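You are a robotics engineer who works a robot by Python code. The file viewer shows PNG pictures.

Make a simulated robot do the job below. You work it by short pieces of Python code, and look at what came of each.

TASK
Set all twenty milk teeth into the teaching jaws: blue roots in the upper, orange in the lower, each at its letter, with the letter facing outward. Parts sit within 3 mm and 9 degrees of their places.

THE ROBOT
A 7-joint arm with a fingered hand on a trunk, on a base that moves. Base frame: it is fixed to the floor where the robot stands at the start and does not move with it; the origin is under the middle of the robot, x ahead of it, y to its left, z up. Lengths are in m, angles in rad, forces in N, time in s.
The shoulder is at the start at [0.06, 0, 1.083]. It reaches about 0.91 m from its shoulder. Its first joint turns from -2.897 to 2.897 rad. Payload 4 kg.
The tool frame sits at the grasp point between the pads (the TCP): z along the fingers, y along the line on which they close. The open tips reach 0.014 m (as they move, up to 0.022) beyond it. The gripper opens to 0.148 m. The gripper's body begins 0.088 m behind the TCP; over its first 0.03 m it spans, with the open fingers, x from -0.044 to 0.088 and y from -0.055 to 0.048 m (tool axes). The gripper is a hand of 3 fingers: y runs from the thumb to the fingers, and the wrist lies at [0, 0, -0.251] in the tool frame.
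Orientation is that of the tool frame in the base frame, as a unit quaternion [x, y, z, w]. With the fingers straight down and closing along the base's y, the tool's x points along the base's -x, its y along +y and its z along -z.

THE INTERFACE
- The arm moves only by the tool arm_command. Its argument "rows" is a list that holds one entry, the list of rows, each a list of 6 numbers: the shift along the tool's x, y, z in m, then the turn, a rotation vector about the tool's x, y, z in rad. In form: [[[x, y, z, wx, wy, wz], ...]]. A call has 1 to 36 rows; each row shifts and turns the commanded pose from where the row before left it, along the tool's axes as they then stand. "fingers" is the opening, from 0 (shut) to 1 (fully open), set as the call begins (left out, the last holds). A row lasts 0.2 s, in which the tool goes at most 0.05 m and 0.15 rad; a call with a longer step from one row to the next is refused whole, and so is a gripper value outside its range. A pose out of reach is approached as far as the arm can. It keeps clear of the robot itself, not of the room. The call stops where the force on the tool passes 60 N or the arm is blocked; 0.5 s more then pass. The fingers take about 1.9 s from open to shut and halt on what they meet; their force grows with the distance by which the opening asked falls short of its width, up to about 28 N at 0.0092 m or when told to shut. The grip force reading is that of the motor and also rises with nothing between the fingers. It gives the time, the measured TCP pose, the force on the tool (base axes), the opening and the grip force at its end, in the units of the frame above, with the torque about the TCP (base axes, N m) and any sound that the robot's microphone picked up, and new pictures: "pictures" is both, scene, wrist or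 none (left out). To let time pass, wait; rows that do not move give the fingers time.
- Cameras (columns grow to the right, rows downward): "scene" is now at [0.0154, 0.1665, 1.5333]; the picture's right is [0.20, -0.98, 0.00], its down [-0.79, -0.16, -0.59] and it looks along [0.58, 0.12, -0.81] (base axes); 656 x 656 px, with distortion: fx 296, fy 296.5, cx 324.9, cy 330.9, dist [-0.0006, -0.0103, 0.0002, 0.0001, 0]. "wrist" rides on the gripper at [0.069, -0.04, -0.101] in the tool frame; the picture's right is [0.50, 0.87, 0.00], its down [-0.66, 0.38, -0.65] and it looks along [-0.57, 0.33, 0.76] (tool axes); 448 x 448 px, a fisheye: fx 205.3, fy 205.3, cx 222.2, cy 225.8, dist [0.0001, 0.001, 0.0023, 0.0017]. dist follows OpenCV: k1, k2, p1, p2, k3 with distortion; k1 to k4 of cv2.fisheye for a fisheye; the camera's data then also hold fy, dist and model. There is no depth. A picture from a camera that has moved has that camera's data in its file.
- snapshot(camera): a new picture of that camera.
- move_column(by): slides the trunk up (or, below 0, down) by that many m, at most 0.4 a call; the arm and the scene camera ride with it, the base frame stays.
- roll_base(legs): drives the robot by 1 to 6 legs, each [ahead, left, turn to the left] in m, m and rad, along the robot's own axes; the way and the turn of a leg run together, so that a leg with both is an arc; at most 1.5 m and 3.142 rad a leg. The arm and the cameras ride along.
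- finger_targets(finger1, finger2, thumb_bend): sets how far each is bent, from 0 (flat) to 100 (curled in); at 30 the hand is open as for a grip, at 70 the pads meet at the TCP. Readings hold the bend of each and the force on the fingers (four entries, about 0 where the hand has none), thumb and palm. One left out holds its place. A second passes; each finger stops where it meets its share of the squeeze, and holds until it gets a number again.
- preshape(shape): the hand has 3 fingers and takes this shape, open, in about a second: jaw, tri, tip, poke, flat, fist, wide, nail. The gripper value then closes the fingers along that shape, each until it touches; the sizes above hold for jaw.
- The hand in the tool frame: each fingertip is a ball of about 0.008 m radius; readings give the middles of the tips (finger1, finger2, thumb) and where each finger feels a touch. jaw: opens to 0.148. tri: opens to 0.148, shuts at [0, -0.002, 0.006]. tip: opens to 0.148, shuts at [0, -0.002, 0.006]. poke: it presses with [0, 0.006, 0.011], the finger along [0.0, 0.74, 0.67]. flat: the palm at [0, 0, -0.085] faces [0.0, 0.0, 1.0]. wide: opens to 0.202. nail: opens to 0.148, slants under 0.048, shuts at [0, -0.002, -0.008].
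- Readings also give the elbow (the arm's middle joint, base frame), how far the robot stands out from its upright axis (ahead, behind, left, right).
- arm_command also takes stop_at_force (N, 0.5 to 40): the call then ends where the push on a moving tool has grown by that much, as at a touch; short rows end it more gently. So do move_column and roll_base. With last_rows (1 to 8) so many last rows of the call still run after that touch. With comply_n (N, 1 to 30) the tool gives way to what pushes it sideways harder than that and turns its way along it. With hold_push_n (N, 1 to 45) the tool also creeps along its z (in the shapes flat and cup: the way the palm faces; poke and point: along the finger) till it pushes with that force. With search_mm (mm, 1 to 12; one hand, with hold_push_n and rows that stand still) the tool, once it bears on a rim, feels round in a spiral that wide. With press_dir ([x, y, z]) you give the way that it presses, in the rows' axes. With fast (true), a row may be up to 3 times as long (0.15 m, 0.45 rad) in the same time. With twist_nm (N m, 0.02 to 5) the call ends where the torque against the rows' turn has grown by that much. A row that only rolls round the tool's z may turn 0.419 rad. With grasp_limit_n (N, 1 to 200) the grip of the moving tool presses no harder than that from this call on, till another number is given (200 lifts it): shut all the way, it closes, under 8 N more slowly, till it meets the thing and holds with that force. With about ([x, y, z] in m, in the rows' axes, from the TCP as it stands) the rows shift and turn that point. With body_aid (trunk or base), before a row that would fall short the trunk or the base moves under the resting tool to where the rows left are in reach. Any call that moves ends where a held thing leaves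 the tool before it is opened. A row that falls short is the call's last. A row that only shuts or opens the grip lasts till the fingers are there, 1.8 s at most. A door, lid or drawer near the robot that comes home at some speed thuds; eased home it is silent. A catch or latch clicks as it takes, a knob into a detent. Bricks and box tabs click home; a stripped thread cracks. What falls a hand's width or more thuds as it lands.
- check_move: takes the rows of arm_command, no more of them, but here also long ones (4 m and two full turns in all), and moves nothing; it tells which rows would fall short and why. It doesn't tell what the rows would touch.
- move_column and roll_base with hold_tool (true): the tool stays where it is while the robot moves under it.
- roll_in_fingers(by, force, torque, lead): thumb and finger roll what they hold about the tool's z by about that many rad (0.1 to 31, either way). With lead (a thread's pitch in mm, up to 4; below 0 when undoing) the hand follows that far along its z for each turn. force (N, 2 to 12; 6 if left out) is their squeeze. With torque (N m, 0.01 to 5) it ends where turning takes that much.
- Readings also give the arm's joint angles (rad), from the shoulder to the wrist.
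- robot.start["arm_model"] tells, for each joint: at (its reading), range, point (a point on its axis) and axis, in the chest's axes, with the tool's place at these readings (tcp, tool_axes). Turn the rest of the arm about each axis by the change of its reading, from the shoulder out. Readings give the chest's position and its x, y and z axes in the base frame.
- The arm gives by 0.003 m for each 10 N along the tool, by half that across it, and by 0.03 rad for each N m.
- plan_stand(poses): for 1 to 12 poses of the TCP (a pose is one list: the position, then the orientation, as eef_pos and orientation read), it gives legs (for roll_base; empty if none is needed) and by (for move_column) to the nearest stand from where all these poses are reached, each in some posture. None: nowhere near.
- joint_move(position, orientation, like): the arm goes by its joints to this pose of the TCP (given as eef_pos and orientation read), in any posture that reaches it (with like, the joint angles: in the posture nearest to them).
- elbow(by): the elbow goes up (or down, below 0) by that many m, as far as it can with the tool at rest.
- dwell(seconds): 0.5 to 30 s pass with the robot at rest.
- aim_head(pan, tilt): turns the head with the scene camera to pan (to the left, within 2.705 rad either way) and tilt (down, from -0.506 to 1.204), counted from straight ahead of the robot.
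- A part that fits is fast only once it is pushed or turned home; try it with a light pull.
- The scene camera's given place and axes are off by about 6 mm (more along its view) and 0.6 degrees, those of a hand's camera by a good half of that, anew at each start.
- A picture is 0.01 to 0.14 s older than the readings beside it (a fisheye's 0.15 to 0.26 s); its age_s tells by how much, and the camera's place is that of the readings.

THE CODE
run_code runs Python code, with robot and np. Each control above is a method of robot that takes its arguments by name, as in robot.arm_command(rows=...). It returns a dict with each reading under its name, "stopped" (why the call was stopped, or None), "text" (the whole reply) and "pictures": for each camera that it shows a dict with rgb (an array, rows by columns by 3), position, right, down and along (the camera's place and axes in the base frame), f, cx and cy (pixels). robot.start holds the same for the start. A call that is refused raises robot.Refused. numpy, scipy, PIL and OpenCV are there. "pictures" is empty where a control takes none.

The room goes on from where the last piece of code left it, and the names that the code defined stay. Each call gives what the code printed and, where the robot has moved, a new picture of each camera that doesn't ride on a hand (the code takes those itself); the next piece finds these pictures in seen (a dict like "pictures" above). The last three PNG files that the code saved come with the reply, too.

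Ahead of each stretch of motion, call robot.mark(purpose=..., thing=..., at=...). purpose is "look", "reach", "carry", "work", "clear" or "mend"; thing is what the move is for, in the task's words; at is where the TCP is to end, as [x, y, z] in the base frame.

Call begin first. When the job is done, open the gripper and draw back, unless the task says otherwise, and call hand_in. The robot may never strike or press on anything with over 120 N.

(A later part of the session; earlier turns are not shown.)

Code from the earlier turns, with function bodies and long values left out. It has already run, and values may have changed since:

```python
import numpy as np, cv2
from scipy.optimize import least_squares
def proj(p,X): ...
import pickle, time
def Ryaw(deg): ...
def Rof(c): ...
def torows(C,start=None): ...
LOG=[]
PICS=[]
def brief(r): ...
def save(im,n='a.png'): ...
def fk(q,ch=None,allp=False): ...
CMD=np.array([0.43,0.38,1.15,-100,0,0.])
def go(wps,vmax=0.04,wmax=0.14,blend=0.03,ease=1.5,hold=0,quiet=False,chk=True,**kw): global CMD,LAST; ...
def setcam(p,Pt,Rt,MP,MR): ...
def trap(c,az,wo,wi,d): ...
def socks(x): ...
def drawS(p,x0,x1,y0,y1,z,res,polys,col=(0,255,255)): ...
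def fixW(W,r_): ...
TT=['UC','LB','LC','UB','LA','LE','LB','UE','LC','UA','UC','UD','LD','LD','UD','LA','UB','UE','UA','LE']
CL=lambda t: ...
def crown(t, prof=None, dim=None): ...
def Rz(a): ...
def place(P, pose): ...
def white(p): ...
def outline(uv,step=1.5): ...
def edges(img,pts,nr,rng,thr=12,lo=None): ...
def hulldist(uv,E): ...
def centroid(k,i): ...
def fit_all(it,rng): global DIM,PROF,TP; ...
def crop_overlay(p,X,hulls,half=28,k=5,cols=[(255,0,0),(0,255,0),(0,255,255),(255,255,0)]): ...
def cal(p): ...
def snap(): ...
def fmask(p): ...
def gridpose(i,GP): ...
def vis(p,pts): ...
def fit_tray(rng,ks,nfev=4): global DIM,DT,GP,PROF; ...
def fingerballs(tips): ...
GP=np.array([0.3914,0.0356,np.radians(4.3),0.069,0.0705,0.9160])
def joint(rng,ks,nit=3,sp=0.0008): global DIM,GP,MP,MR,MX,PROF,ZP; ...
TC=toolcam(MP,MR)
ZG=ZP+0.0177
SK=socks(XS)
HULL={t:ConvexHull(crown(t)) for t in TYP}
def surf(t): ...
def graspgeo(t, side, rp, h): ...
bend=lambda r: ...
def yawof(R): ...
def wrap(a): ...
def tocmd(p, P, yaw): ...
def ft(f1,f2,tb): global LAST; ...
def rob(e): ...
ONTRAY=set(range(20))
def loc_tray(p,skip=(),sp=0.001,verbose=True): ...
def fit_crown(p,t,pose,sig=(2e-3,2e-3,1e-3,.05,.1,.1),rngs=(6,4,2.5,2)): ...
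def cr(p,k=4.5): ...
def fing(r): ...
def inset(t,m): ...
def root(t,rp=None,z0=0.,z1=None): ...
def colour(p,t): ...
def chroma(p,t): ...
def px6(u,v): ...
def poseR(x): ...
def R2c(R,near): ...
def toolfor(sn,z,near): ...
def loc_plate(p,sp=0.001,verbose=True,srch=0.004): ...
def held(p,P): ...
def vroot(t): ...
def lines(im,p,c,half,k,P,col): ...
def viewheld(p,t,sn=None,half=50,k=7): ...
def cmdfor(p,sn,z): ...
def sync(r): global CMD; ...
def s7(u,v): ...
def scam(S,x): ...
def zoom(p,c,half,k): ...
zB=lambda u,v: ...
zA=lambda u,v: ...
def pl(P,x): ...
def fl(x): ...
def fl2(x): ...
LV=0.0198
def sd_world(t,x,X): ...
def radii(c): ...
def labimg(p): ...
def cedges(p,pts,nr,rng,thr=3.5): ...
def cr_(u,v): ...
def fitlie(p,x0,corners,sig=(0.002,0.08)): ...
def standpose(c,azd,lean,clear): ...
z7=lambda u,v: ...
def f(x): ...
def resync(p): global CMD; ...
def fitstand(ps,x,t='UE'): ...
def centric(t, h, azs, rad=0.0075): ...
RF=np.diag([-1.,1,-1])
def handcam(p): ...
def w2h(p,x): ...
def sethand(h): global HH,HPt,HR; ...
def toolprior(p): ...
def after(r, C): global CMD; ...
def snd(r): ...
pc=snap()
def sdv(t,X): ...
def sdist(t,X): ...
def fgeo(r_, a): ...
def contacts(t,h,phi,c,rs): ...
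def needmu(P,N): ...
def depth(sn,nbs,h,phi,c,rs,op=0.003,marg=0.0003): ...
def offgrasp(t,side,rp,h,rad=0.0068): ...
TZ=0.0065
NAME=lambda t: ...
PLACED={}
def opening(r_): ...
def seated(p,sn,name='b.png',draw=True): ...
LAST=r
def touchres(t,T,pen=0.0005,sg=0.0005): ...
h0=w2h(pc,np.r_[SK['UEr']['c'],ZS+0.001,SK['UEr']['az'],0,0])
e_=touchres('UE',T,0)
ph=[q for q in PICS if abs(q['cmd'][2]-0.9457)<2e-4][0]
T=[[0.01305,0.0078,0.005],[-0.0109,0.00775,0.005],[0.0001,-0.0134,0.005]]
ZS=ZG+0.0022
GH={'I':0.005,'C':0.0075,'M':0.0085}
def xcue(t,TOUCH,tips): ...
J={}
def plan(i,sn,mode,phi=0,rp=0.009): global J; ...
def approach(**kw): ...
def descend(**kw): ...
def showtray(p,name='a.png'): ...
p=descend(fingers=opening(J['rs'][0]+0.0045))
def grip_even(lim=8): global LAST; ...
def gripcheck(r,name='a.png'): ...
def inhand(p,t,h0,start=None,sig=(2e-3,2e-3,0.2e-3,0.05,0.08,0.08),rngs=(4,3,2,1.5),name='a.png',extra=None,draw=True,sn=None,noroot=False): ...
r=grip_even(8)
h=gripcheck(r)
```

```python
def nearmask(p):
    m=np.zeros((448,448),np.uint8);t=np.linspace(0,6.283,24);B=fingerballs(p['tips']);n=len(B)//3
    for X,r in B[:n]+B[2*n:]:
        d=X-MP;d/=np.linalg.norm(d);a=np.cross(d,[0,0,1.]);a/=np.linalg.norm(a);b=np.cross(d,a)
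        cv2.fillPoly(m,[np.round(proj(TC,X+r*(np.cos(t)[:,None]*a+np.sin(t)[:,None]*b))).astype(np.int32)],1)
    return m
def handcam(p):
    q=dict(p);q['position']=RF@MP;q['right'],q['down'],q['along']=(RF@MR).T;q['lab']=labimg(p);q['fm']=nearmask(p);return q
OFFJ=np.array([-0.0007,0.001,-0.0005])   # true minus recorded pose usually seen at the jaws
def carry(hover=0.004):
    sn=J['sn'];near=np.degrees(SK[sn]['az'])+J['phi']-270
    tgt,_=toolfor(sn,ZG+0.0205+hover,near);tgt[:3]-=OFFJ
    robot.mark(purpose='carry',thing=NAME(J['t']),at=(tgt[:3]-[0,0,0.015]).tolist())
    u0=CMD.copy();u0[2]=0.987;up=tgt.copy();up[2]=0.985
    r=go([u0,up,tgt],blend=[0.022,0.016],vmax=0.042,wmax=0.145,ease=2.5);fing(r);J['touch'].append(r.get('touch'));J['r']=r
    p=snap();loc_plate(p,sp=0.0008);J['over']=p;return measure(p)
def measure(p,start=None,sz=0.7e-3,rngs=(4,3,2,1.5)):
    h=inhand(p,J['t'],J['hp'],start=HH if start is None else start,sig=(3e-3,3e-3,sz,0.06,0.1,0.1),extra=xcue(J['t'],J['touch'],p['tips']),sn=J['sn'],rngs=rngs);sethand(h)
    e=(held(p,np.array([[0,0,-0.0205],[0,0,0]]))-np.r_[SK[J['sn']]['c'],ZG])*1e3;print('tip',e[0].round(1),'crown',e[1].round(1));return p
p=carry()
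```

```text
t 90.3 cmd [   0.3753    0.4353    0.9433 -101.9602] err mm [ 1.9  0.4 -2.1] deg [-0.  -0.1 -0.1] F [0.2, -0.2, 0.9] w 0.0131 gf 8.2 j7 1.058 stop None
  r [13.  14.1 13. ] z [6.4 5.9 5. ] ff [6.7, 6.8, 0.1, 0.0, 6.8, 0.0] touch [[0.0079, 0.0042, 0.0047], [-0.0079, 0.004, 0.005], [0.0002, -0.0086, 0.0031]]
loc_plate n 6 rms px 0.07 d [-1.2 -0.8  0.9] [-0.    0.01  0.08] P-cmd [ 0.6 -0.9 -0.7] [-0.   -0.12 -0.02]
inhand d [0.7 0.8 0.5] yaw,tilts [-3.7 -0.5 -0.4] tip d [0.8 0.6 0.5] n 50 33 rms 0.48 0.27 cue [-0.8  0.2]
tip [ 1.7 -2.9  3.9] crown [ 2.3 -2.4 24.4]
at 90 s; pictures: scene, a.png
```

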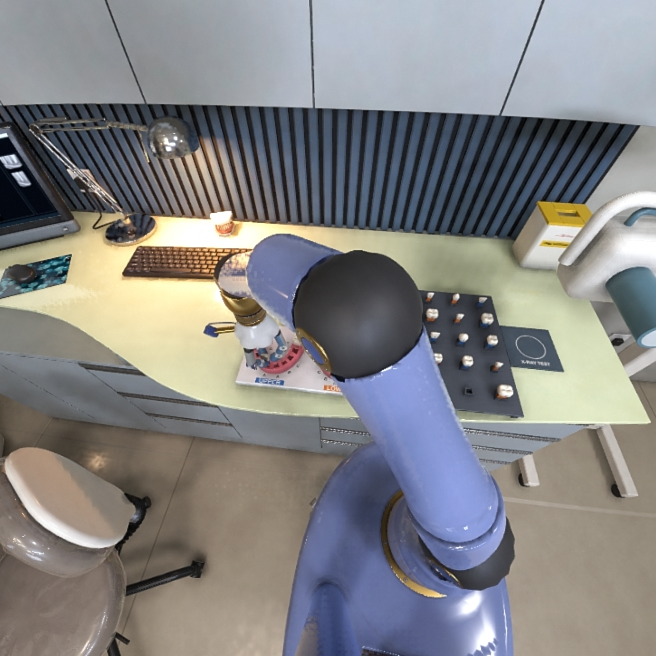

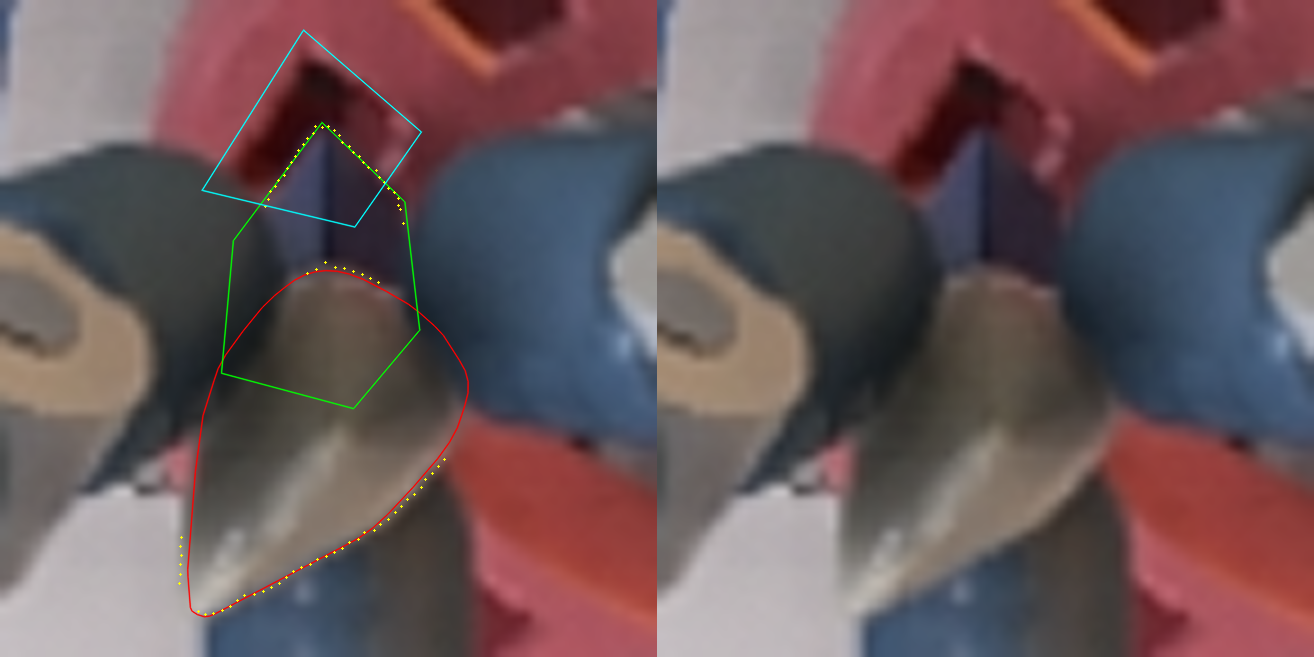

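```python
def runC(C,**kw):
    global CMD,LAST
    rows=torows(C);r=robot.arm_command(rows=[rows],**kw);c0=CMD.copy();CMD=C[-1].copy();LAST=r
    if r['stopped']:
        Pf,Rf=fk(r['joint angles']);p=J['over'];z=p['cmd'][2]+Pf[2]-fk(p['q'])[0][2]
        allC=np.vstack([c0,C]);CMD=np.array([np.interp(-z,-allC[:,2]+np.arange(len(allC))*1e-9,allC[:,j]) for j in range(6)])
    LOG.append((CMD.copy(),{k:v for k,v in r.items() if k!='pictures'}));brief(r);return r
def insert(dep=None,stop=1.5):
    p=J['over'];sn=J['sn'];dep=min(J['dep'],0.0145) if dep is None else dep
    a=cmdfor(p,sn,ZG+0.0205+0.0026);n=int(np.ceil(max(np.linalg.norm(a[:3]-CMD[:3])/0.0025,np.linalg.norm(a[3:]-CMD[3:])/2.5)))
    C=[CMD+(a-CMD)*(k+1)/n for k in range(n)];z=0.0026
    while z>-dep+1e-5:
        z=max(-dep,z-(0.0013 if z>-0.003 else 0.0028));C.append(a+[0,0,z-0.0026,0,0,0])
    robot.mark(purpose='carry',thing=NAME(J['t']),at=C[-1][:3].tolist())
    r=runC(np.array(C),stop_at_force=stop);fing(r);q=snap();loc_plate(q,sp=0.0008);J['in']=q
    print('tip now',((held(q,np.array([[0,0,-0.0205]]))[0]-np.r_[SK[sn]['c'],ZG])*1e3).round(1))
    save(np.hstack([zoom(p,(222,205),36,9),zoom(q,(222,205),36,9)]),'a.png');return r
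def release_even(op=0.004):
    global LAST
    robot.mark(purpose='clear',thing=NAME(J['t']),at=CMD[:3].tolist())
    r=robot.arm_command(rows=[[[0.]*6]*2],fingers=opening(J['rs'][0]+op));LAST=r;brief(r);fing(r);return done()
def done():
    time.sleep(0.3);p=snap();loc_plate(p,sp=0.0008,verbose=False);d=seated(p,J['sn']);PLACED[J['sn']]=J['i'];ONTRAY.discard(J['i']);return d
ONTRAY.discard(18)
h=inhand(p,J['t'],J['hp'],start=HH,sig=(3e-3,3e-3,0.7e-3,0.025,0.1,0.1),extra=xcue(J['t'],J['touch'],p['tips']),draw=False);sethand(h)
r=insert(0.013)
```

```text
inhand d [0.7 0.8 0.4] yaw,tilts [-1.5  0.1 -0.4] tip d [0.8 0.8 0.4] n 49 31 rms 0.57 0.28 cue [-0.8  0.1]
t 92.2 cmd [   0.3729    0.4374    0.9379 -100.4179] err mm [ 1.4 -0.4 -1.1] deg [-0.2 -0.1 -0.3] F [1.0, 0.0, 1.8] w 0.0127 gf 7.7 j7 1.045 stop stopped in row 7: the force on the tool changed by as much as was asked; the commanded pose now lies on the row's line, as far along as the tool got
  r [13.  14.1 13. ] z [6.4 5.9 5. ] ff [6.8, 7.5, 0.0, 0.0, 6.2, 0.0] touch [[0.0066, 0.0048, 0.0052], [-0.0074, 0.0038, 0.0044], [0.0005, -0.008, 0.0033]]
loc_plate n 5 rms px 0.09 d [-1.  -0.1 -0.6] [-0.    0.01  0.03] P-cmd [ 1.  -0.8 -2. ] [-0.26 -0.08 -0.27]
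tip now [ 0.4 -0.  -2.9]
at 92 s; pictures: scene, a.png
```

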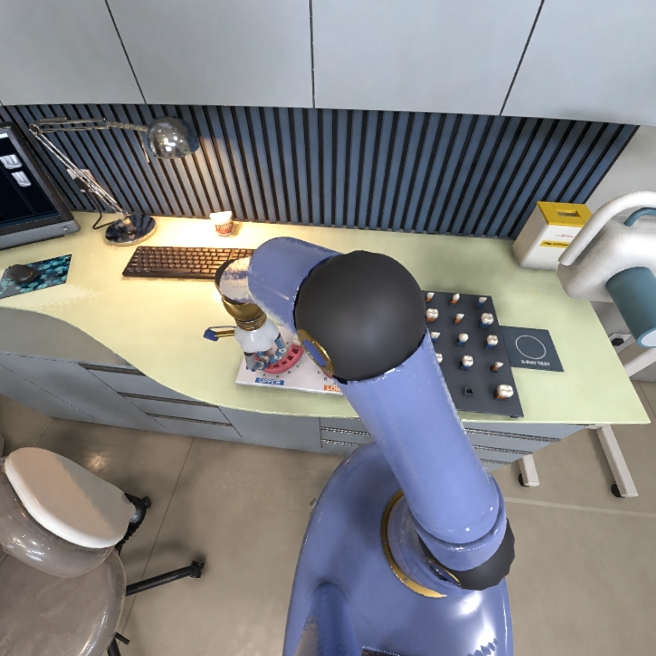

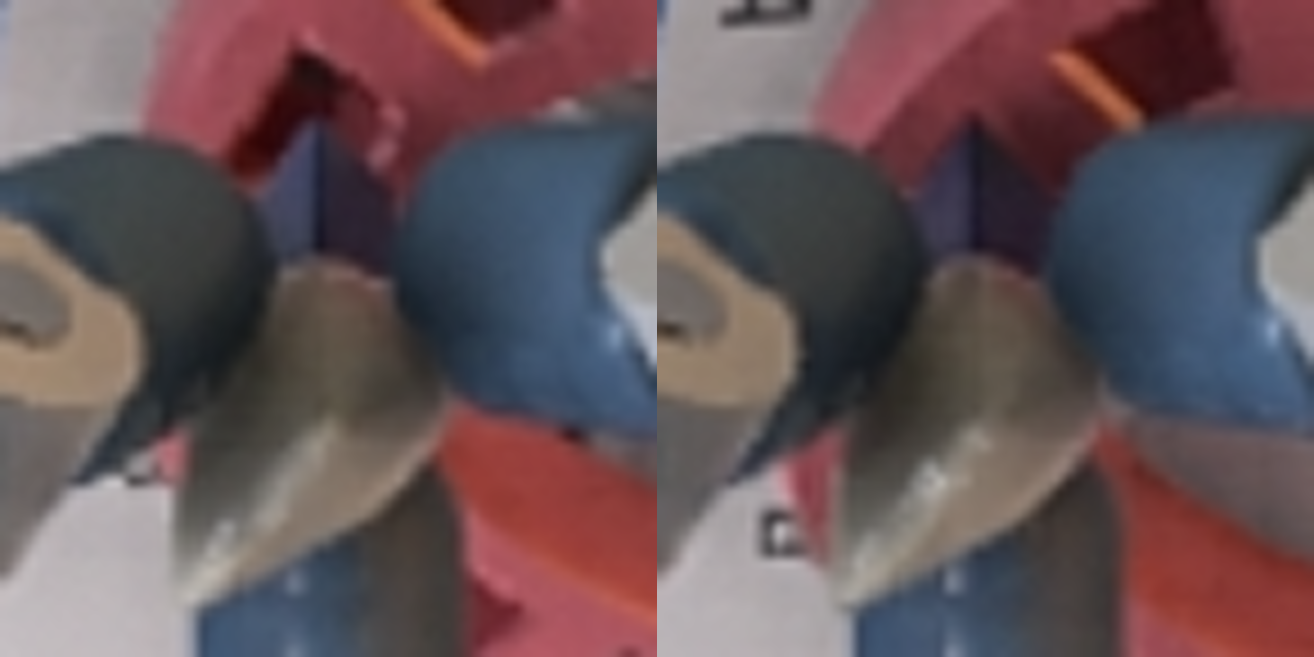

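```python
r=robot.dwell(seconds=1.0);LAST=r;print(r.get('mean force'),r['contact_force'],r['wrist_torque']);fing(r)
q=J['in'];X=held(q,np.array([[0,0,-0.012]]))[0];half,k=20,16;c=np.round(proj(q,X)[0]).astype(int)
im=crop_overlay(q,X,[held(q,root('UA',z0=-0.002,z1=-LV))],half,k);S_=SK['UAl']
lines(im,q,c,half,k,np.c_[trap(**S_),np.full(4,ZG)],(0,255,255));lines(im,q,c,half,k,np.c_[trap(S_['c'],S_['az'],*inset('UA',0.001)),np.full(4,ZG-0.001)],(255,255,0))
p=J['over'];Xs=np.r_[S_['c'],ZG];c2=np.round(proj(p,Xs)[0]).astype(int);im2=crop_overlay(p,Xs,[],half,k)
lines(im2,p,c2,half,k,np.c_[trap(**S_),np.full(4,ZG)],(0,255,255));lines(im2,p,c2,half,k,np.c_[trap(S_['c'],S_['az'],*inset('UA',0.001)),np.full(4,ZG-0.001)],(255,255,0))
save(np.hstack([im,im2]))
polys=[trap(**S_) for S_ in SK.values()]
save(np.vstack([np.hstack([drawS(PICS[k],0.36,0.40,0.40,0.47,ZG,0.0001,polys) for k in ks]) for ks in ((4,3),(12,len(PICS)-2))]),'b.png')
```

```text
[0.17, -0.39, 1.09] [0.8, -0.9, 1.8] [0.0, -0.04, -0.03]
  r [13.  14.1 13. ] z [6.4 5.9 5. ] ff [6.8, 7.5, 0.0, 0.1, 6.2, 0.1] touch [[0.0075, 0.0036, 0.0055], [-0.0072, 0.004, 0.0055], [0.0008, -0.009, 0.0035]]
at 93 s; pictures: scene, a.png, b.png
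```

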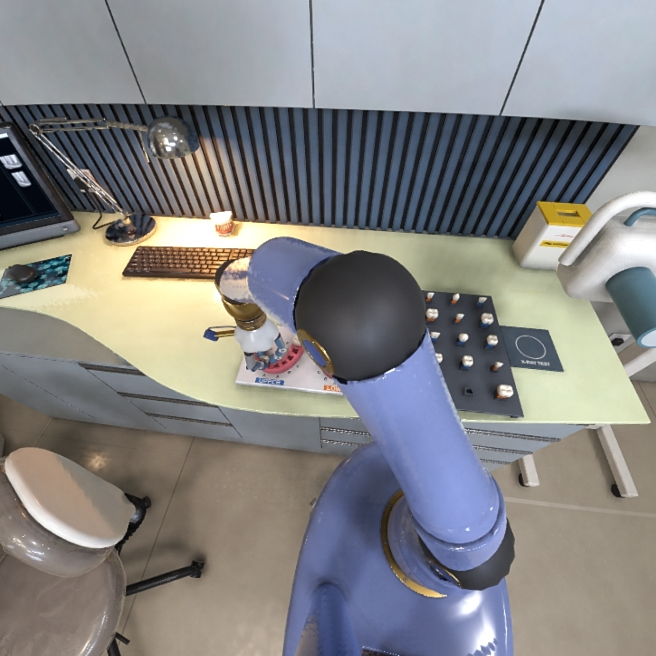

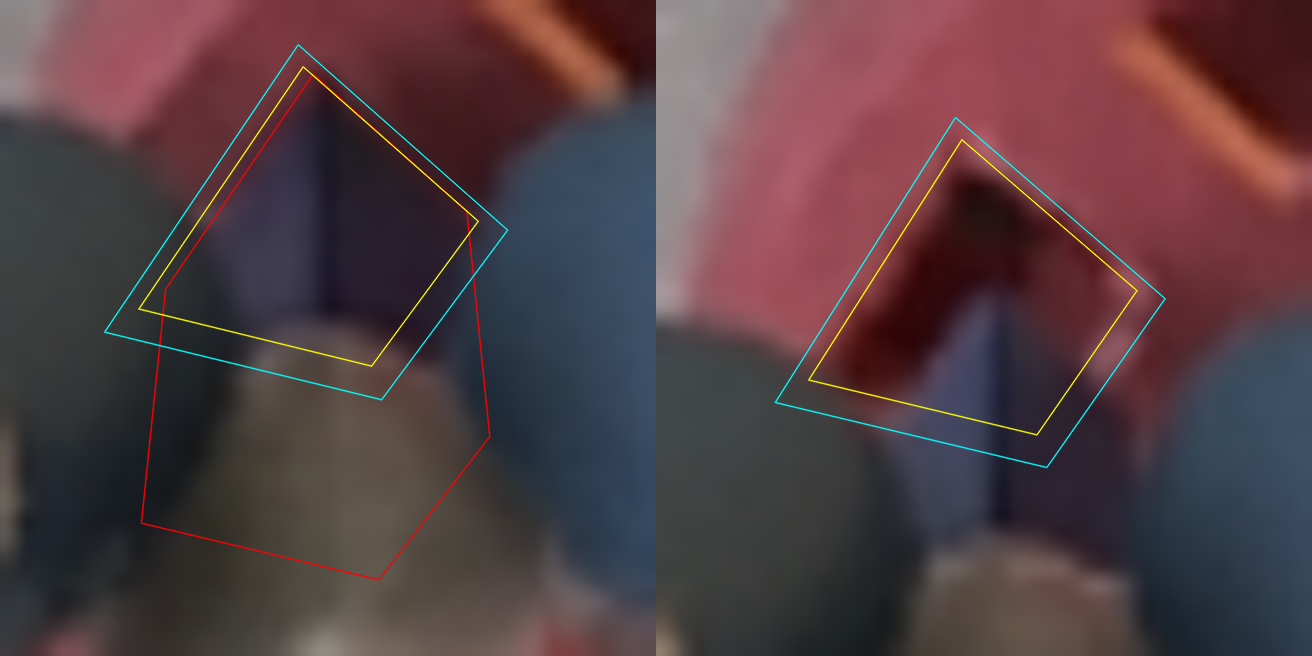

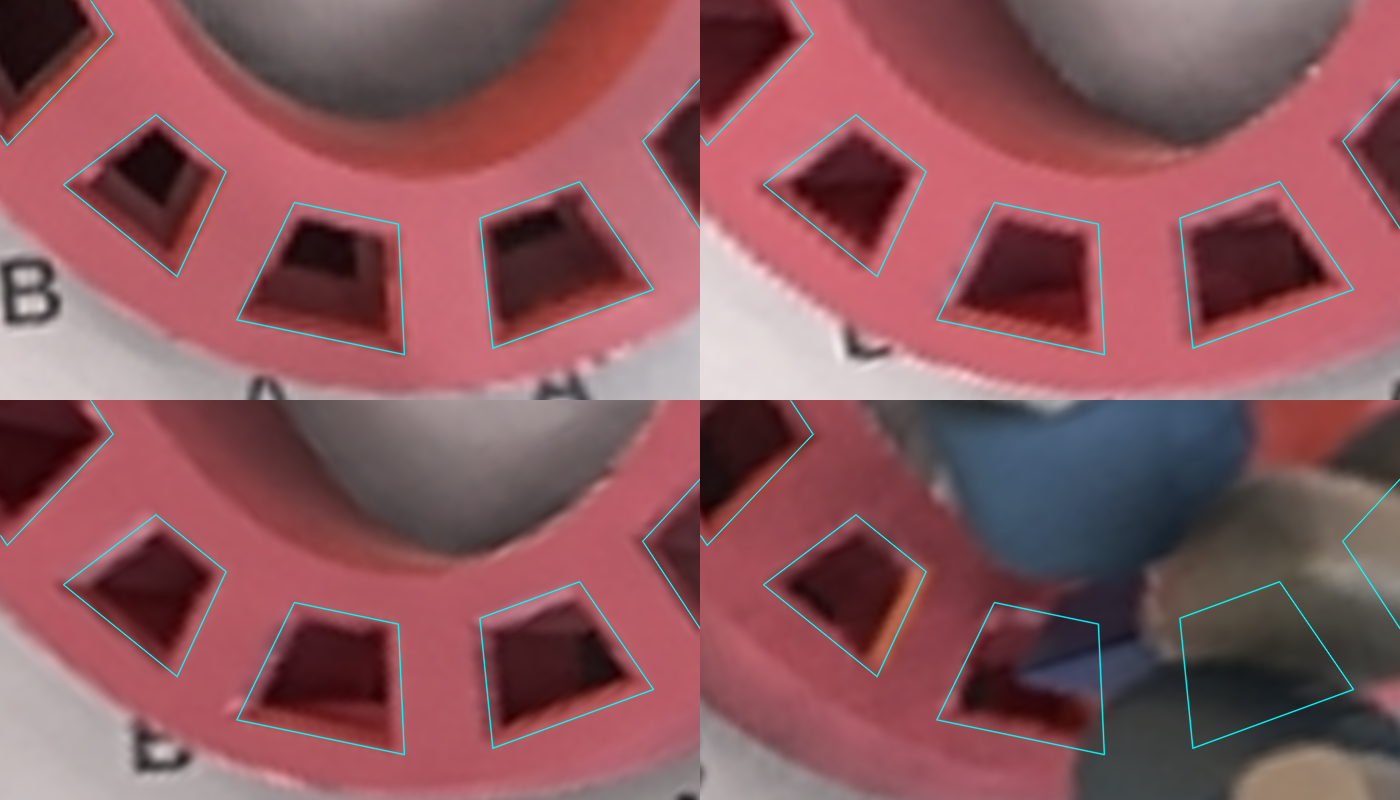

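```python
d=np.array([0.55,-0.83,0,0,0,0])*0.0007
C=[CMD+d];C+=[C[0]-[0,0,z,0,0,0] for z in(0.001,0.002,0.003,0.005,0.0075,0.010)]
robot.mark(purpose='carry',thing=NAME(J['t']),at=C[-1][:3].tolist())
r=runC(np.array(C),stop_at_force=2);fing(r);q=snap();loc_plate(q,sp=0.0008)
print('tip now',((held(q,np.array([[0,0,-0.0205]]))[0]-np.r_[SK['UAl']['c'],ZG])*1e3).round(1))
save(np.hstack([zoom(J['in'],(222,205),36,9),zoom(q,(222,205),36,9)]),'a.png');J['in']=q
```

```text
t 94.5 cmd [   0.3733    0.4368    0.937  -100.4179] err mm [ 1.9  0.5 -3.1] deg [-0.2 -0.1 -0.3] F [0.5, 0.2, -0.5] w 0.0125 gf 7.6 j7 1.044 stop stopped in row 4: the force on the tool changed by as much as was asked; the commanded pose now lies on the row's line, as far along as the tool got
  r [13.6 13.4 13. ] z [5.7 5.8 5. ] ff [6.8, 7.3, 0.0, 0.1, 6.3, 0.0] touch [[0.008, 0.0043, 0.0044], [-0.0064, 0.0042, 0.0054], [0.0006, -0.0089, 0.0047]]
loc_plate n 6 rms px 0.08 d [-0.6 -1.1 -0.4] [-0.01  0.01  0.  ] P-cmd [ 0.6 -1.2 -2.3] [-0.27 -0.16 -0.28]
tip now [ 0.5 -1.  -4.1]
at 95 s; pictures: scene, a.png
```

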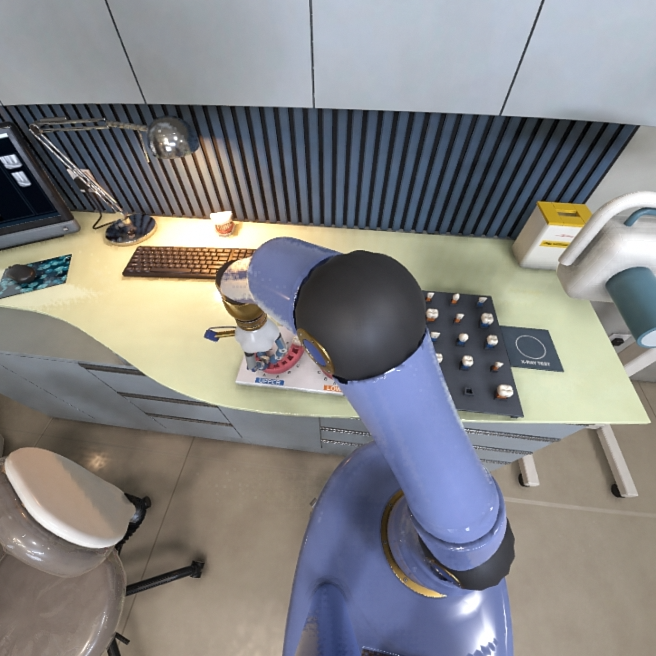

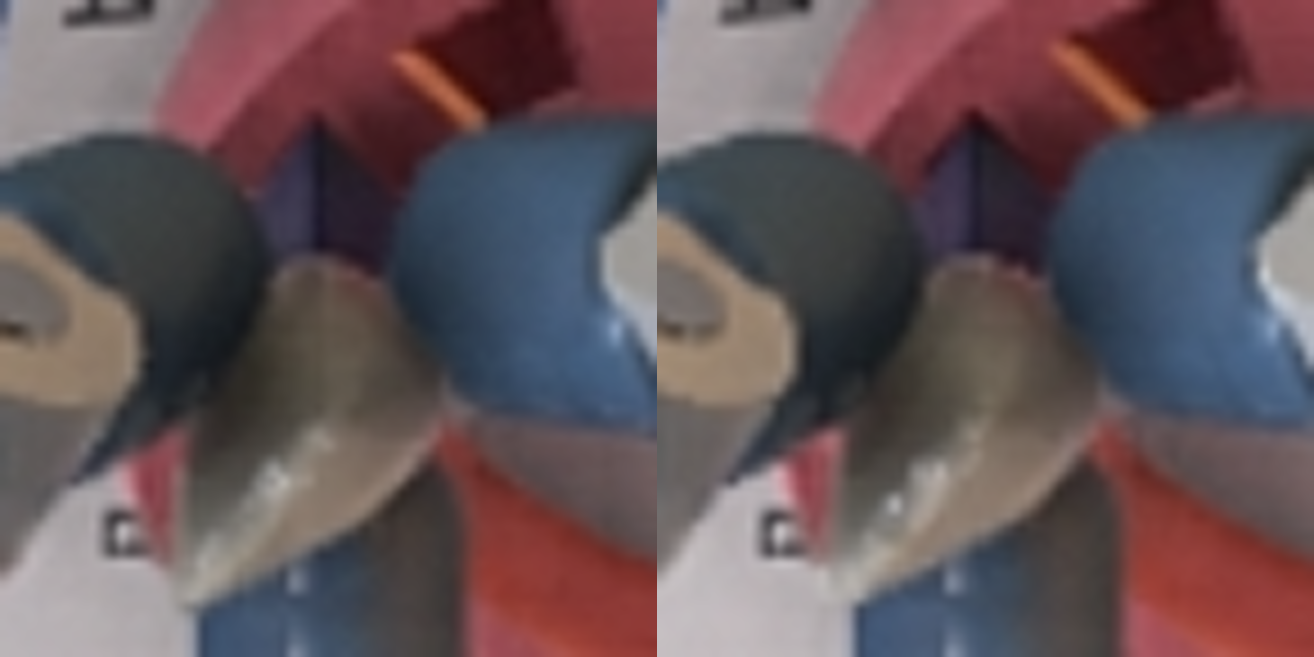

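```python
C=[CMD-[0,0,z,0,0,0] for z in(0.001,0.002,0.0035,0.0055,0.0075,0.009)]
r=runC(np.array(C),stop_at_force=2.5);fing(r);q=snap();loc_plate(q,sp=0.0008)
print('tip now',((held(q,np.array([[0,0,-0.0205]]))[0]-np.r_[SK['UAl']['c'],ZG])*1e3).round(1))
save(np.hstack([zoom(J['in'],(222,205),36,9),zoom(q,(222,205),36,9)]),'a.png');J['in']=q
```

```text
t 96.2 cmd [   0.3733    0.4368    0.928  -100.4179] err mm [ 1.4 -0.4 -1.6] deg [-0.2 -0.1 -0.3] F [0.4, -0.1, 0.5] w 0.0125 gf 8.5 j7 1.042 stop None
  r [13.4 13.4 13. ] z [6.3 5.9 5. ] ff [6.6, 7.5, 0.0, 0.1, 6.3, 0.1] touch [[0.0069, 0.0037, 0.0051], [-0.0073, 0.0036, 0.0051], [-0.0008, -0.0078, 0.0058]]
loc_plate n 5 rms px 0.1 d [-1.  -0.4 -0.4] [-0.01  0.01  0.06] P-cmd [ 0.9 -0.8 -1.4] [-0.3  -0.2  -0.22]
tip now [  0.7  -0.6 -12.2]
at 96 s; pictures: scene, a.png
```

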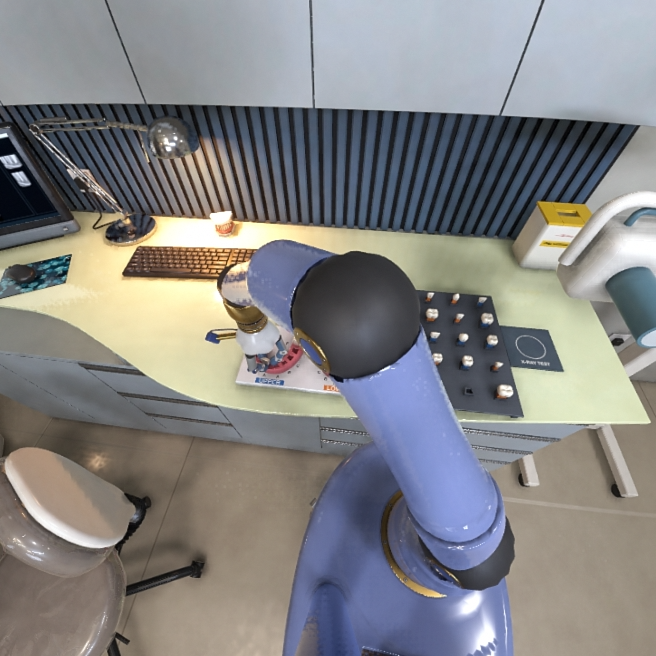

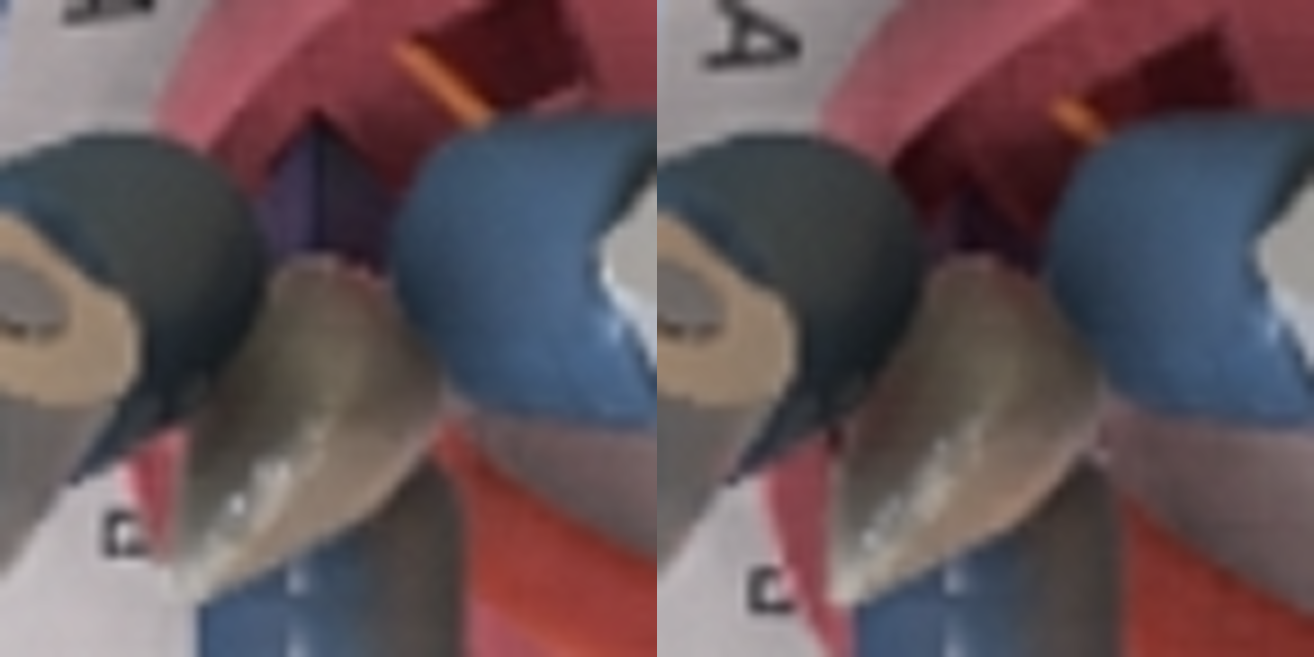

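```python
def heldz(q):
    # height of the held tooth from its outline, taking it to be centred in the socket
    sn=J['sn'];t=sn[:2];S_=SK[sn];z0=held(q,np.zeros((1,3)))[0,2];x0=np.r_[S_['c'],z0,S_['az'],0,0];C0=crown(t);x=x0.copy();qq=dict(q);qq['lab']=labimg(q);qq['fm']=nearmask(q)
    for rg in (3,2,1.5):
        pts,nr=outline(proj(q,place(C0,x)),1.0);E1,ok=cedges(qq,pts,nr,rg);E1=E1[ok&vis(qq,pts)]
        x=least_squares(lambda x:np.r_[(x-x0)/np.array([3e-4,3e-4,5e-3,.03,.02,.02]),rob(hulldist(proj(q,place(C0,x)),E1)/0.7)*0.6],x,x_scale=1e-3,max_nfev=12).x
    print('held vs estimate mm',((x-x0)[:3]*1e3).round(1),np.degrees(x-x0)[3:].round(1))
heldz(q);d=release_even()
```

```text
held vs estimate mm [0.2 0.2 1. ] [-0.9 -0.2 -0.4]
t 97.6 cmd [   0.3733    0.4368    0.928  -100.4179] err mm [ 1.4 -0.2 -1.6] deg [-0.2 -0.1 -0.3] F [-0.6, 0.2, -0.1] w 0.0235 gf 0.1 j7 1.042 stop None
  r [19.1 19.5 19.6] z [5.3 5.7 6. ] ff [0.0, 0.0, 0.1, 0.0, 0.0, 0.1] touch None
seat UAl d mm [0.4 0.3 0.2] deg [-1.3 -0.2  0.1] n 60
at 98 s; pictures: scene, b.png
```

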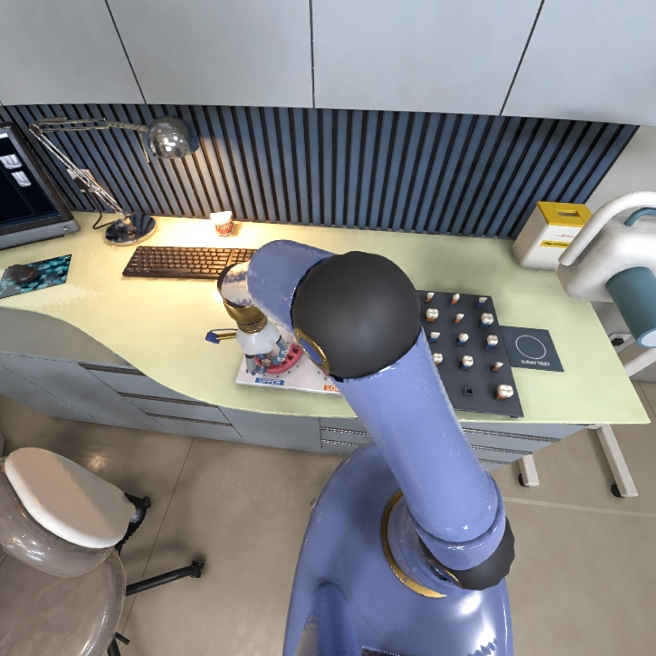

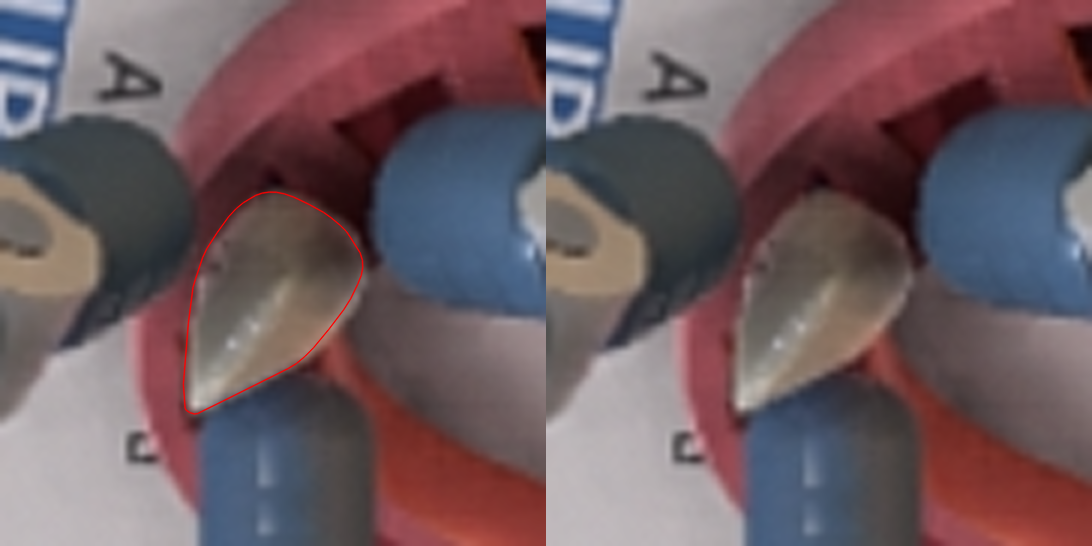

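```python
OFFJ=np.array([0.0008,-0.0007,-0.0012]);OFFT=np.array([0.0006,-0.0006,-0.0006]);RISE={'even':0.0016,'pinch':0.0008}
GHT={'UA':0.0062,'UB':0.0058,'LA':0.0052,'LB':0.006,'UC':0.008,'LC':0.008,'UD':0.0085,'UE':0.0085,'LD':0.0085,'LE':0.0085}
def plan(i,sn,mode,phi=0,rp=0.009):
    global J
    t=TT[i];assert t==sn[:2] and i in ONTRAY and sn not in PLACED;h=GHT[t]
    if mode=='even': c,rc=centric(t,h,phi+np.array([0,120,240]),0.0072);rs=[rc]*3
    else: c,rs=offgrasp(t,1,rp,h,0.0072)
    g=gridpose(i,GP);psi=np.degrees(g[3])+phi-270
    nb=[n for n in PLACED if np.linalg.norm(SK[n]['c']-SK[sn]['c'])<0.03]
    J=dict(i=i,sn=sn,t=t,mode=mode,phi=phi,h=h,c=c,rs=rs,g=g,P=np.r_[g[:2]+Rz(g[3])[:2,:2]@c,g[2]+h+TZ],psi=psi,nb=nb,dep=depth(sn,nb,h,phi,c,rs))
    print(sn,'from',i,mode,'c',(c*1e3).round(1),'rs',np.round(np.array(rs)*1e3,1),'psi',round(psi,1),'neighbours',nb,'depth',round(J['dep']*1e3,1))
def approach(**kw):
    global OFFT
    q=PICS[-1];zo=q['P'][2]-q['cmd'][2]
    P=J['P'];hv=np.r_[P[:2]-OFFT[:2],0.962-zo,J['psi'],0,0]
    robot.mark(purpose='reach',thing=NAME(J['t']),at=P.tolist())
    u0=CMD.copy();u0[2]=0.974;u1=hv.copy();u1[2]=0.976
    r=go([u0,u1,hv],blend=[0.018,0.014],vmax=0.045,wmax=0.145,**kw);p=snap();loc_tray(p,sp=0.0007);J['hover']=p;OFFT=p['P']-p['cmd'][:3];return p
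def gripcheck(r,name='a.png'):
    J['touch']=[r.get('touch')];p=snap();J['held']=p;T=np.array(r['fingertips'])
    if r.get('touch') and len(r['touch'])==3: print('  normal slopes deg',np.degrees(np.arcsin(np.clip((np.array(r['touch'])-T)[:,2]/0.0058,-1,1))).round(0))
    h0=J['h0'].copy();h0[2]+=RISE[J['mode']];J['hp']=h0
    h=inhand(p,J['t'],h0,sig=(2e-3,2e-3,0.5e-3,0.025,0.08,0.08),extra=xcue(J['t'],J['touch'],T),name=name,noroot=True);sethand(h);return h
def measure(p,start=None,sz=0.6e-3,rngs=(4,3,2,1.5)):
    h=inhand(p,J['t'],J['hp'],start=HH if start is None else start,sig=(3e-3,3e-3,sz,0.03,0.1,0.1),extra=xcue(J['t'],J['touch'],p['tips']),sn=J['sn'],rngs=rngs);sethand(h)
    e=(held(p,np.array([[0,0,-0.0205],[0,0,0]]))-np.r_[SK[J['sn']]['c'],ZG])*1e3;print('tip',e[0].round(1),'crown',e[1].round(1));return p
def carry(hover=0.004):
    global OFFJ
    sn=J['sn'];near=np.degrees(SK[sn]['az'])+J['phi']-270;ONTRAY.discard(J['i'])
    tgt,_=toolfor(sn,ZG+0.0205+hover,near);tgt[:2]-=OFFJ[:2];tgt[2]-=OFFT[2]-0.0006
    robot.mark(purpose='carry',thing=NAME(J['t']),at=(tgt[:3]-[0,0,0.015]).tolist())
    u0=CMD.copy();u0[2]=0.987;up=tgt.copy();up[2]=0.985
    r=go([u0,up,tgt],blend=[0.022,0.016],vmax=0.042,wmax=0.145,ease=2.5);fing(r);J['touch'].append(r.get('touch'));J['r']=r
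    if r['stopped']: return None
    p=snap();loc_plate(p,sp=0.0008);J['over']=p;OFFJ=p['P']-p['cmd'][:3];return measure(p)
plan(15,'LAl','even')
p=approach();p=descend(fingers=opening(J['rs'][0]+0.0045));showtray(p,'b.png')
r=grip_even(8);h=gripcheck(r)
```

```text
LAl from 15 even c [0.1 0. ] rs [13.7 13.7 13.7] psi -85.8 neighbours [] depth 15.5
t 101.1 cmd [  0.4678  -0.0992   0.9634 -85.8236] err mm [ 0.9 -1.6 -0.7] deg [-0.1  0.1 -0. ] F [-0.5, -0.5, -0.4] w 0.0236 gf 0.0 j7 -0.689 stop None
loc_tray n 5 rms px 0.25 d [0.2 0.2 0.5] [-0.08  0.12  0.02] P-cmd [ 1.1 -0.9 -0.4] -0.1
t 102.3 cmd [  0.4673  -0.0989   0.9316 -85.7212] err mm [ 0.2  0.8 -0.6] deg [-0.1 -0.4 -0.1] F [0.2, 0.2, 0.2] w 0.0196 gf 0.1 j7 -0.733 stop None
  r [17.3 18.2 18.2] z [5.2 6.6 6. ] ff [0.1, 0.0, 0.1, 0.1, 0.1, 0.0] touch None
loc_tray n 7 rms px 0.3 d [ 0.1 -0.4  1.1] [-0.12  0.2  -0.04] P-cmd [ 0.5 -1.1  0.5] -0.24
tooth in hand frame [ -0.1   0.3 -12.1] (picture only [ -0.1   0.6 -12.6] ) planned [ -0.    0.1 -11.7]
t 103.5 cmd [  0.4673  -0.0989   0.9316 -85.7212] err mm [ 0.2  0.8 -0.3] deg [-0.1 -0.4 -0.1] F [-0.4, -0.2, 0.0] w 0.0086 gf 7.9 j7 -0.733 stop None
  r [ 9.3 12.9 11.7] z [5.2 5.  6.6] ff [6.8, 6.7, 0.1, 0.0, 6.8, 0.0] touch [[0.0047, 0.003, 0.005], [-0.0056, 0.0044, 0.0049], [-0.0001, -0.0057, 0.0048]]
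  normal slopes deg [ -2.  -1. -18.]
inhand d [ 0.8 -0.8 -0.2] yaw,tilts [-0.5  3.1  2.2] tip d [ 0.   0.3 -0.2] n 22 0 rms 0.23 None cue [-1.7  0.6]
at 104 s; pictures: scene, b.png, a.png
```

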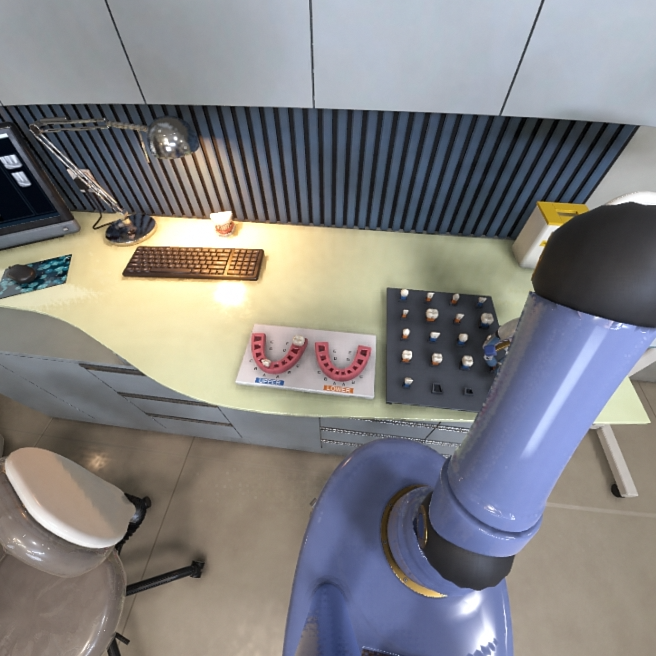

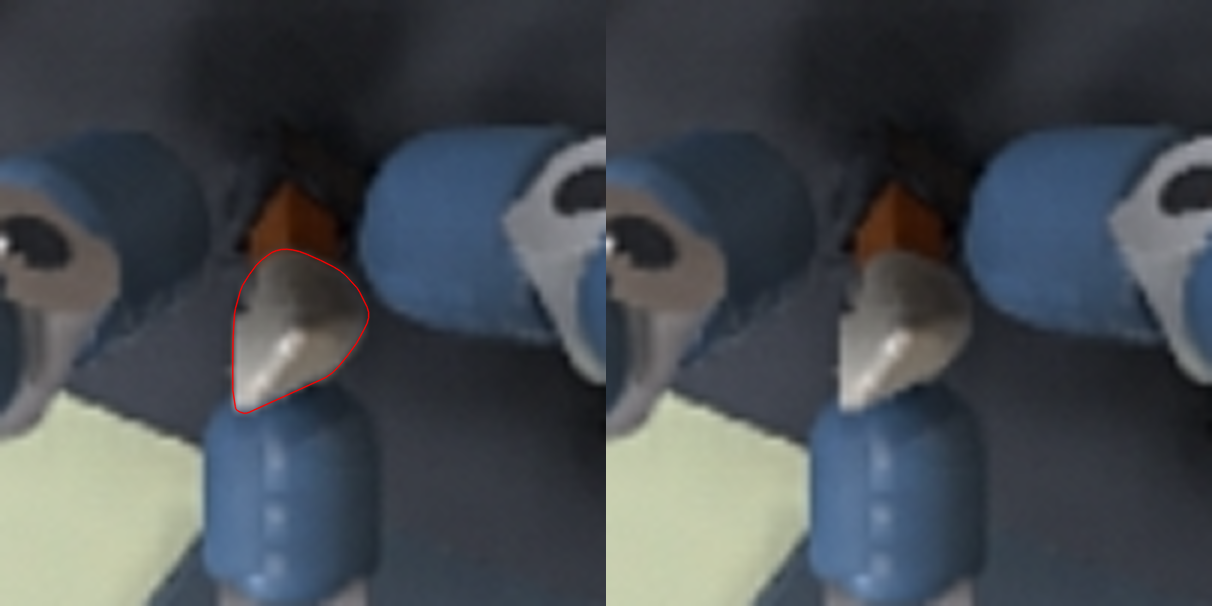

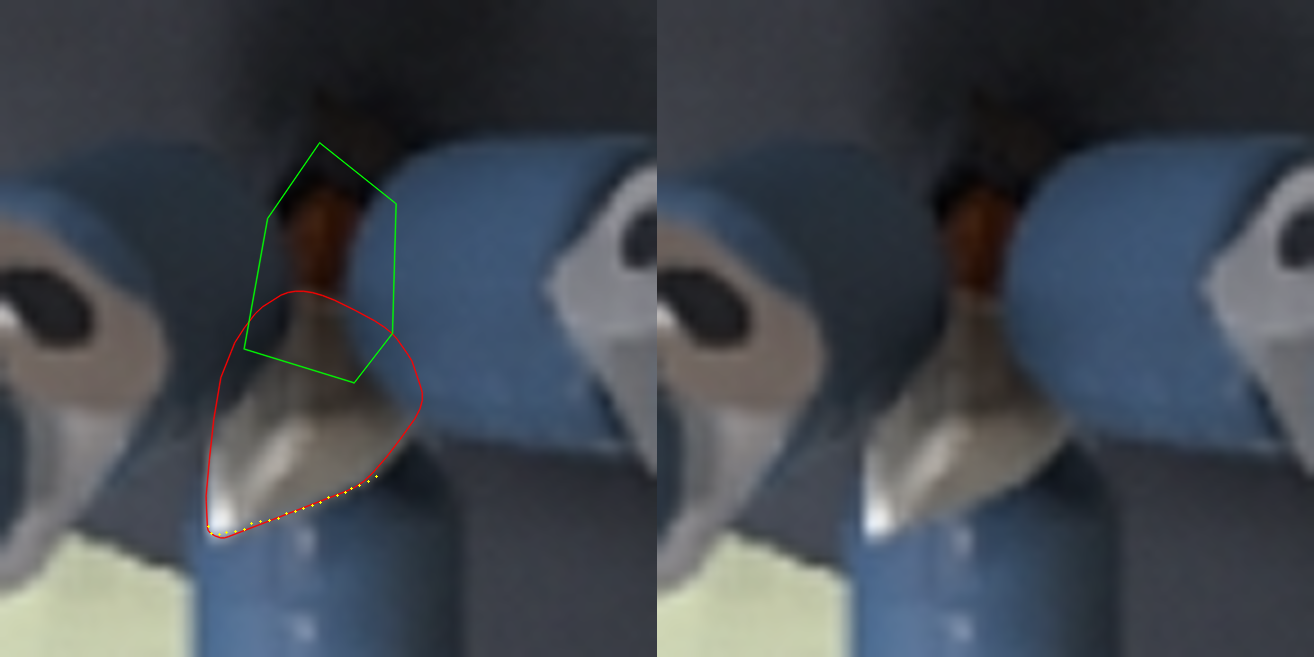

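```python
p=carry()
```

```text
t 106.7 cmd [  0.3844   0.2694   0.9445 -95.7724] err mm [-0.2 -0.5 -2.8] deg [-0.3 -0.1 -0.2] F [0.1, -0.4, 0.8] w 0.0085 gf 7.9 j7 0.675 stop None
  r [ 9.3 13.4 11. ] z [5.2 4.6 5.5] ff [7.2, 7.5, 0.1, 0.0, 6.1, 0.1] touch [[0.004, 0.0041, 0.0055], [-0.0066, 0.0037, 0.0054], [-0.0002, -0.0067, 0.0055]]
loc_plate n 8 rms px 0.11 d [ 0.9 -0.1  1.8] [ 0.01 -0.03 -0.02] P-cmd [ 0.2 -0.4 -1. ] [-0.42 -0.13 -0.11]
inhand d [ 1.3 -0.1 -0.1] yaw,tilts [-0.4  4.1  0.1] tip d [ 1.3  1.4 -0.1] n 21 18 rms 0.29 0.24 cue [-1.4  0.8]
tip [ 0.4 -1.3  4.1] crown [ 0.1 -0.3 24.6]
at 107 s; pictures: scene, a.png
```

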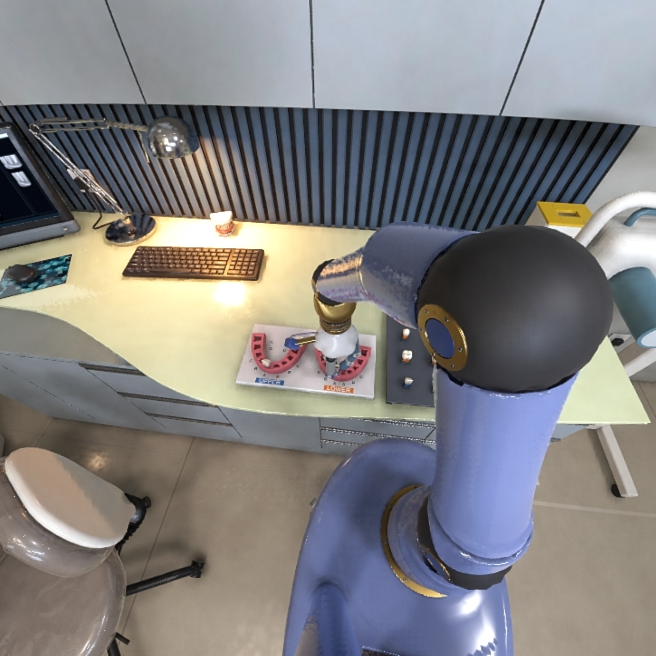

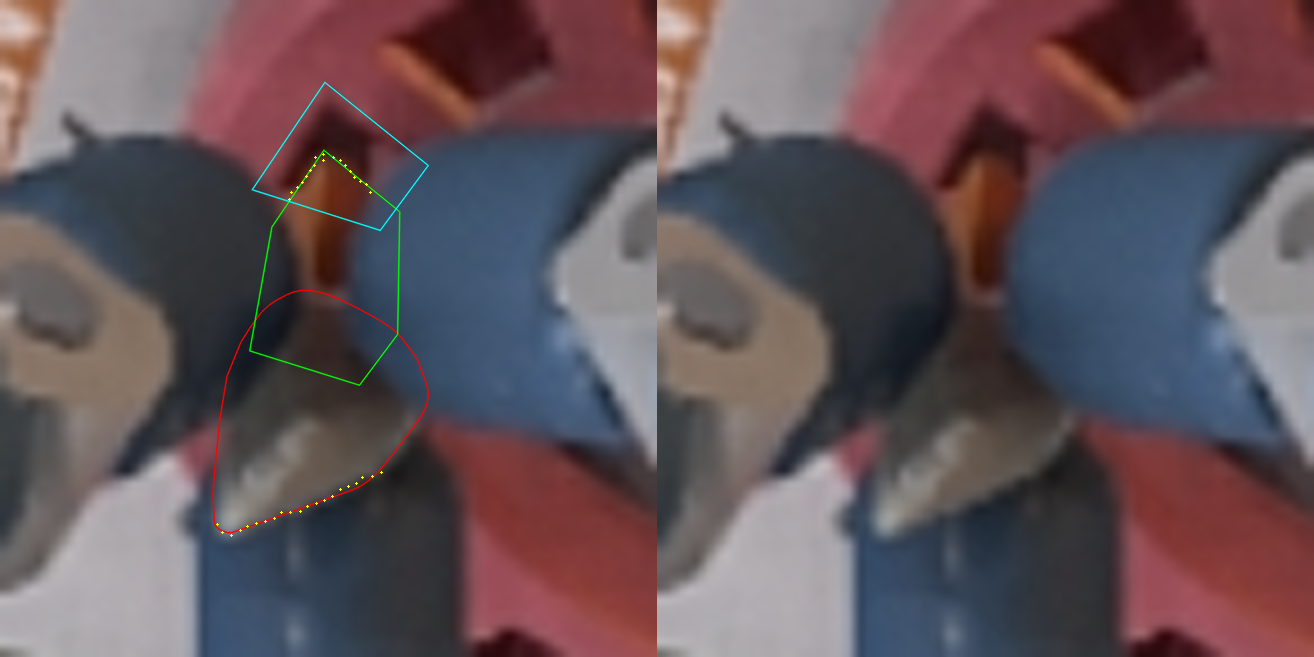

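```python
r=insert(0.013,stop=2);heldz(J['in'])
```

```text
t 109.2 cmd [  0.3844   0.2693   0.9274 -95.6618] err mm [ 1.5  0.2 -0.7] deg [-0.2 -0.4 -0.1] F [0.1, -0.9, -0.4] w 0.0086 gf 8.0 j7 0.588 stop None
  r [ 9.3 13.4 10.2] z [5.2 4.6 4.3] ff [7.2, 7.9, 0.0, 0.0, 6.1, 0.0] touch [[0.0048, 0.0039, 0.0052], [-0.0055, 0.004, 0.0045], [-0.0001, -0.005, 0.0051]]
loc_plate n 6 rms px 0.05 d [-0.5 -0.5 -0.3] [-0.01  0.    0.08] P-cmd [ 0.6 -0.7 -0.9] [-0.28 -0.39 -0.05]
tip now [  0.5  -0.2 -12.9]
held vs estimate mm [0. 0. 1.] [ 0.1 -0.   0.2]
at 109 s; pictures: scene, a.png
```

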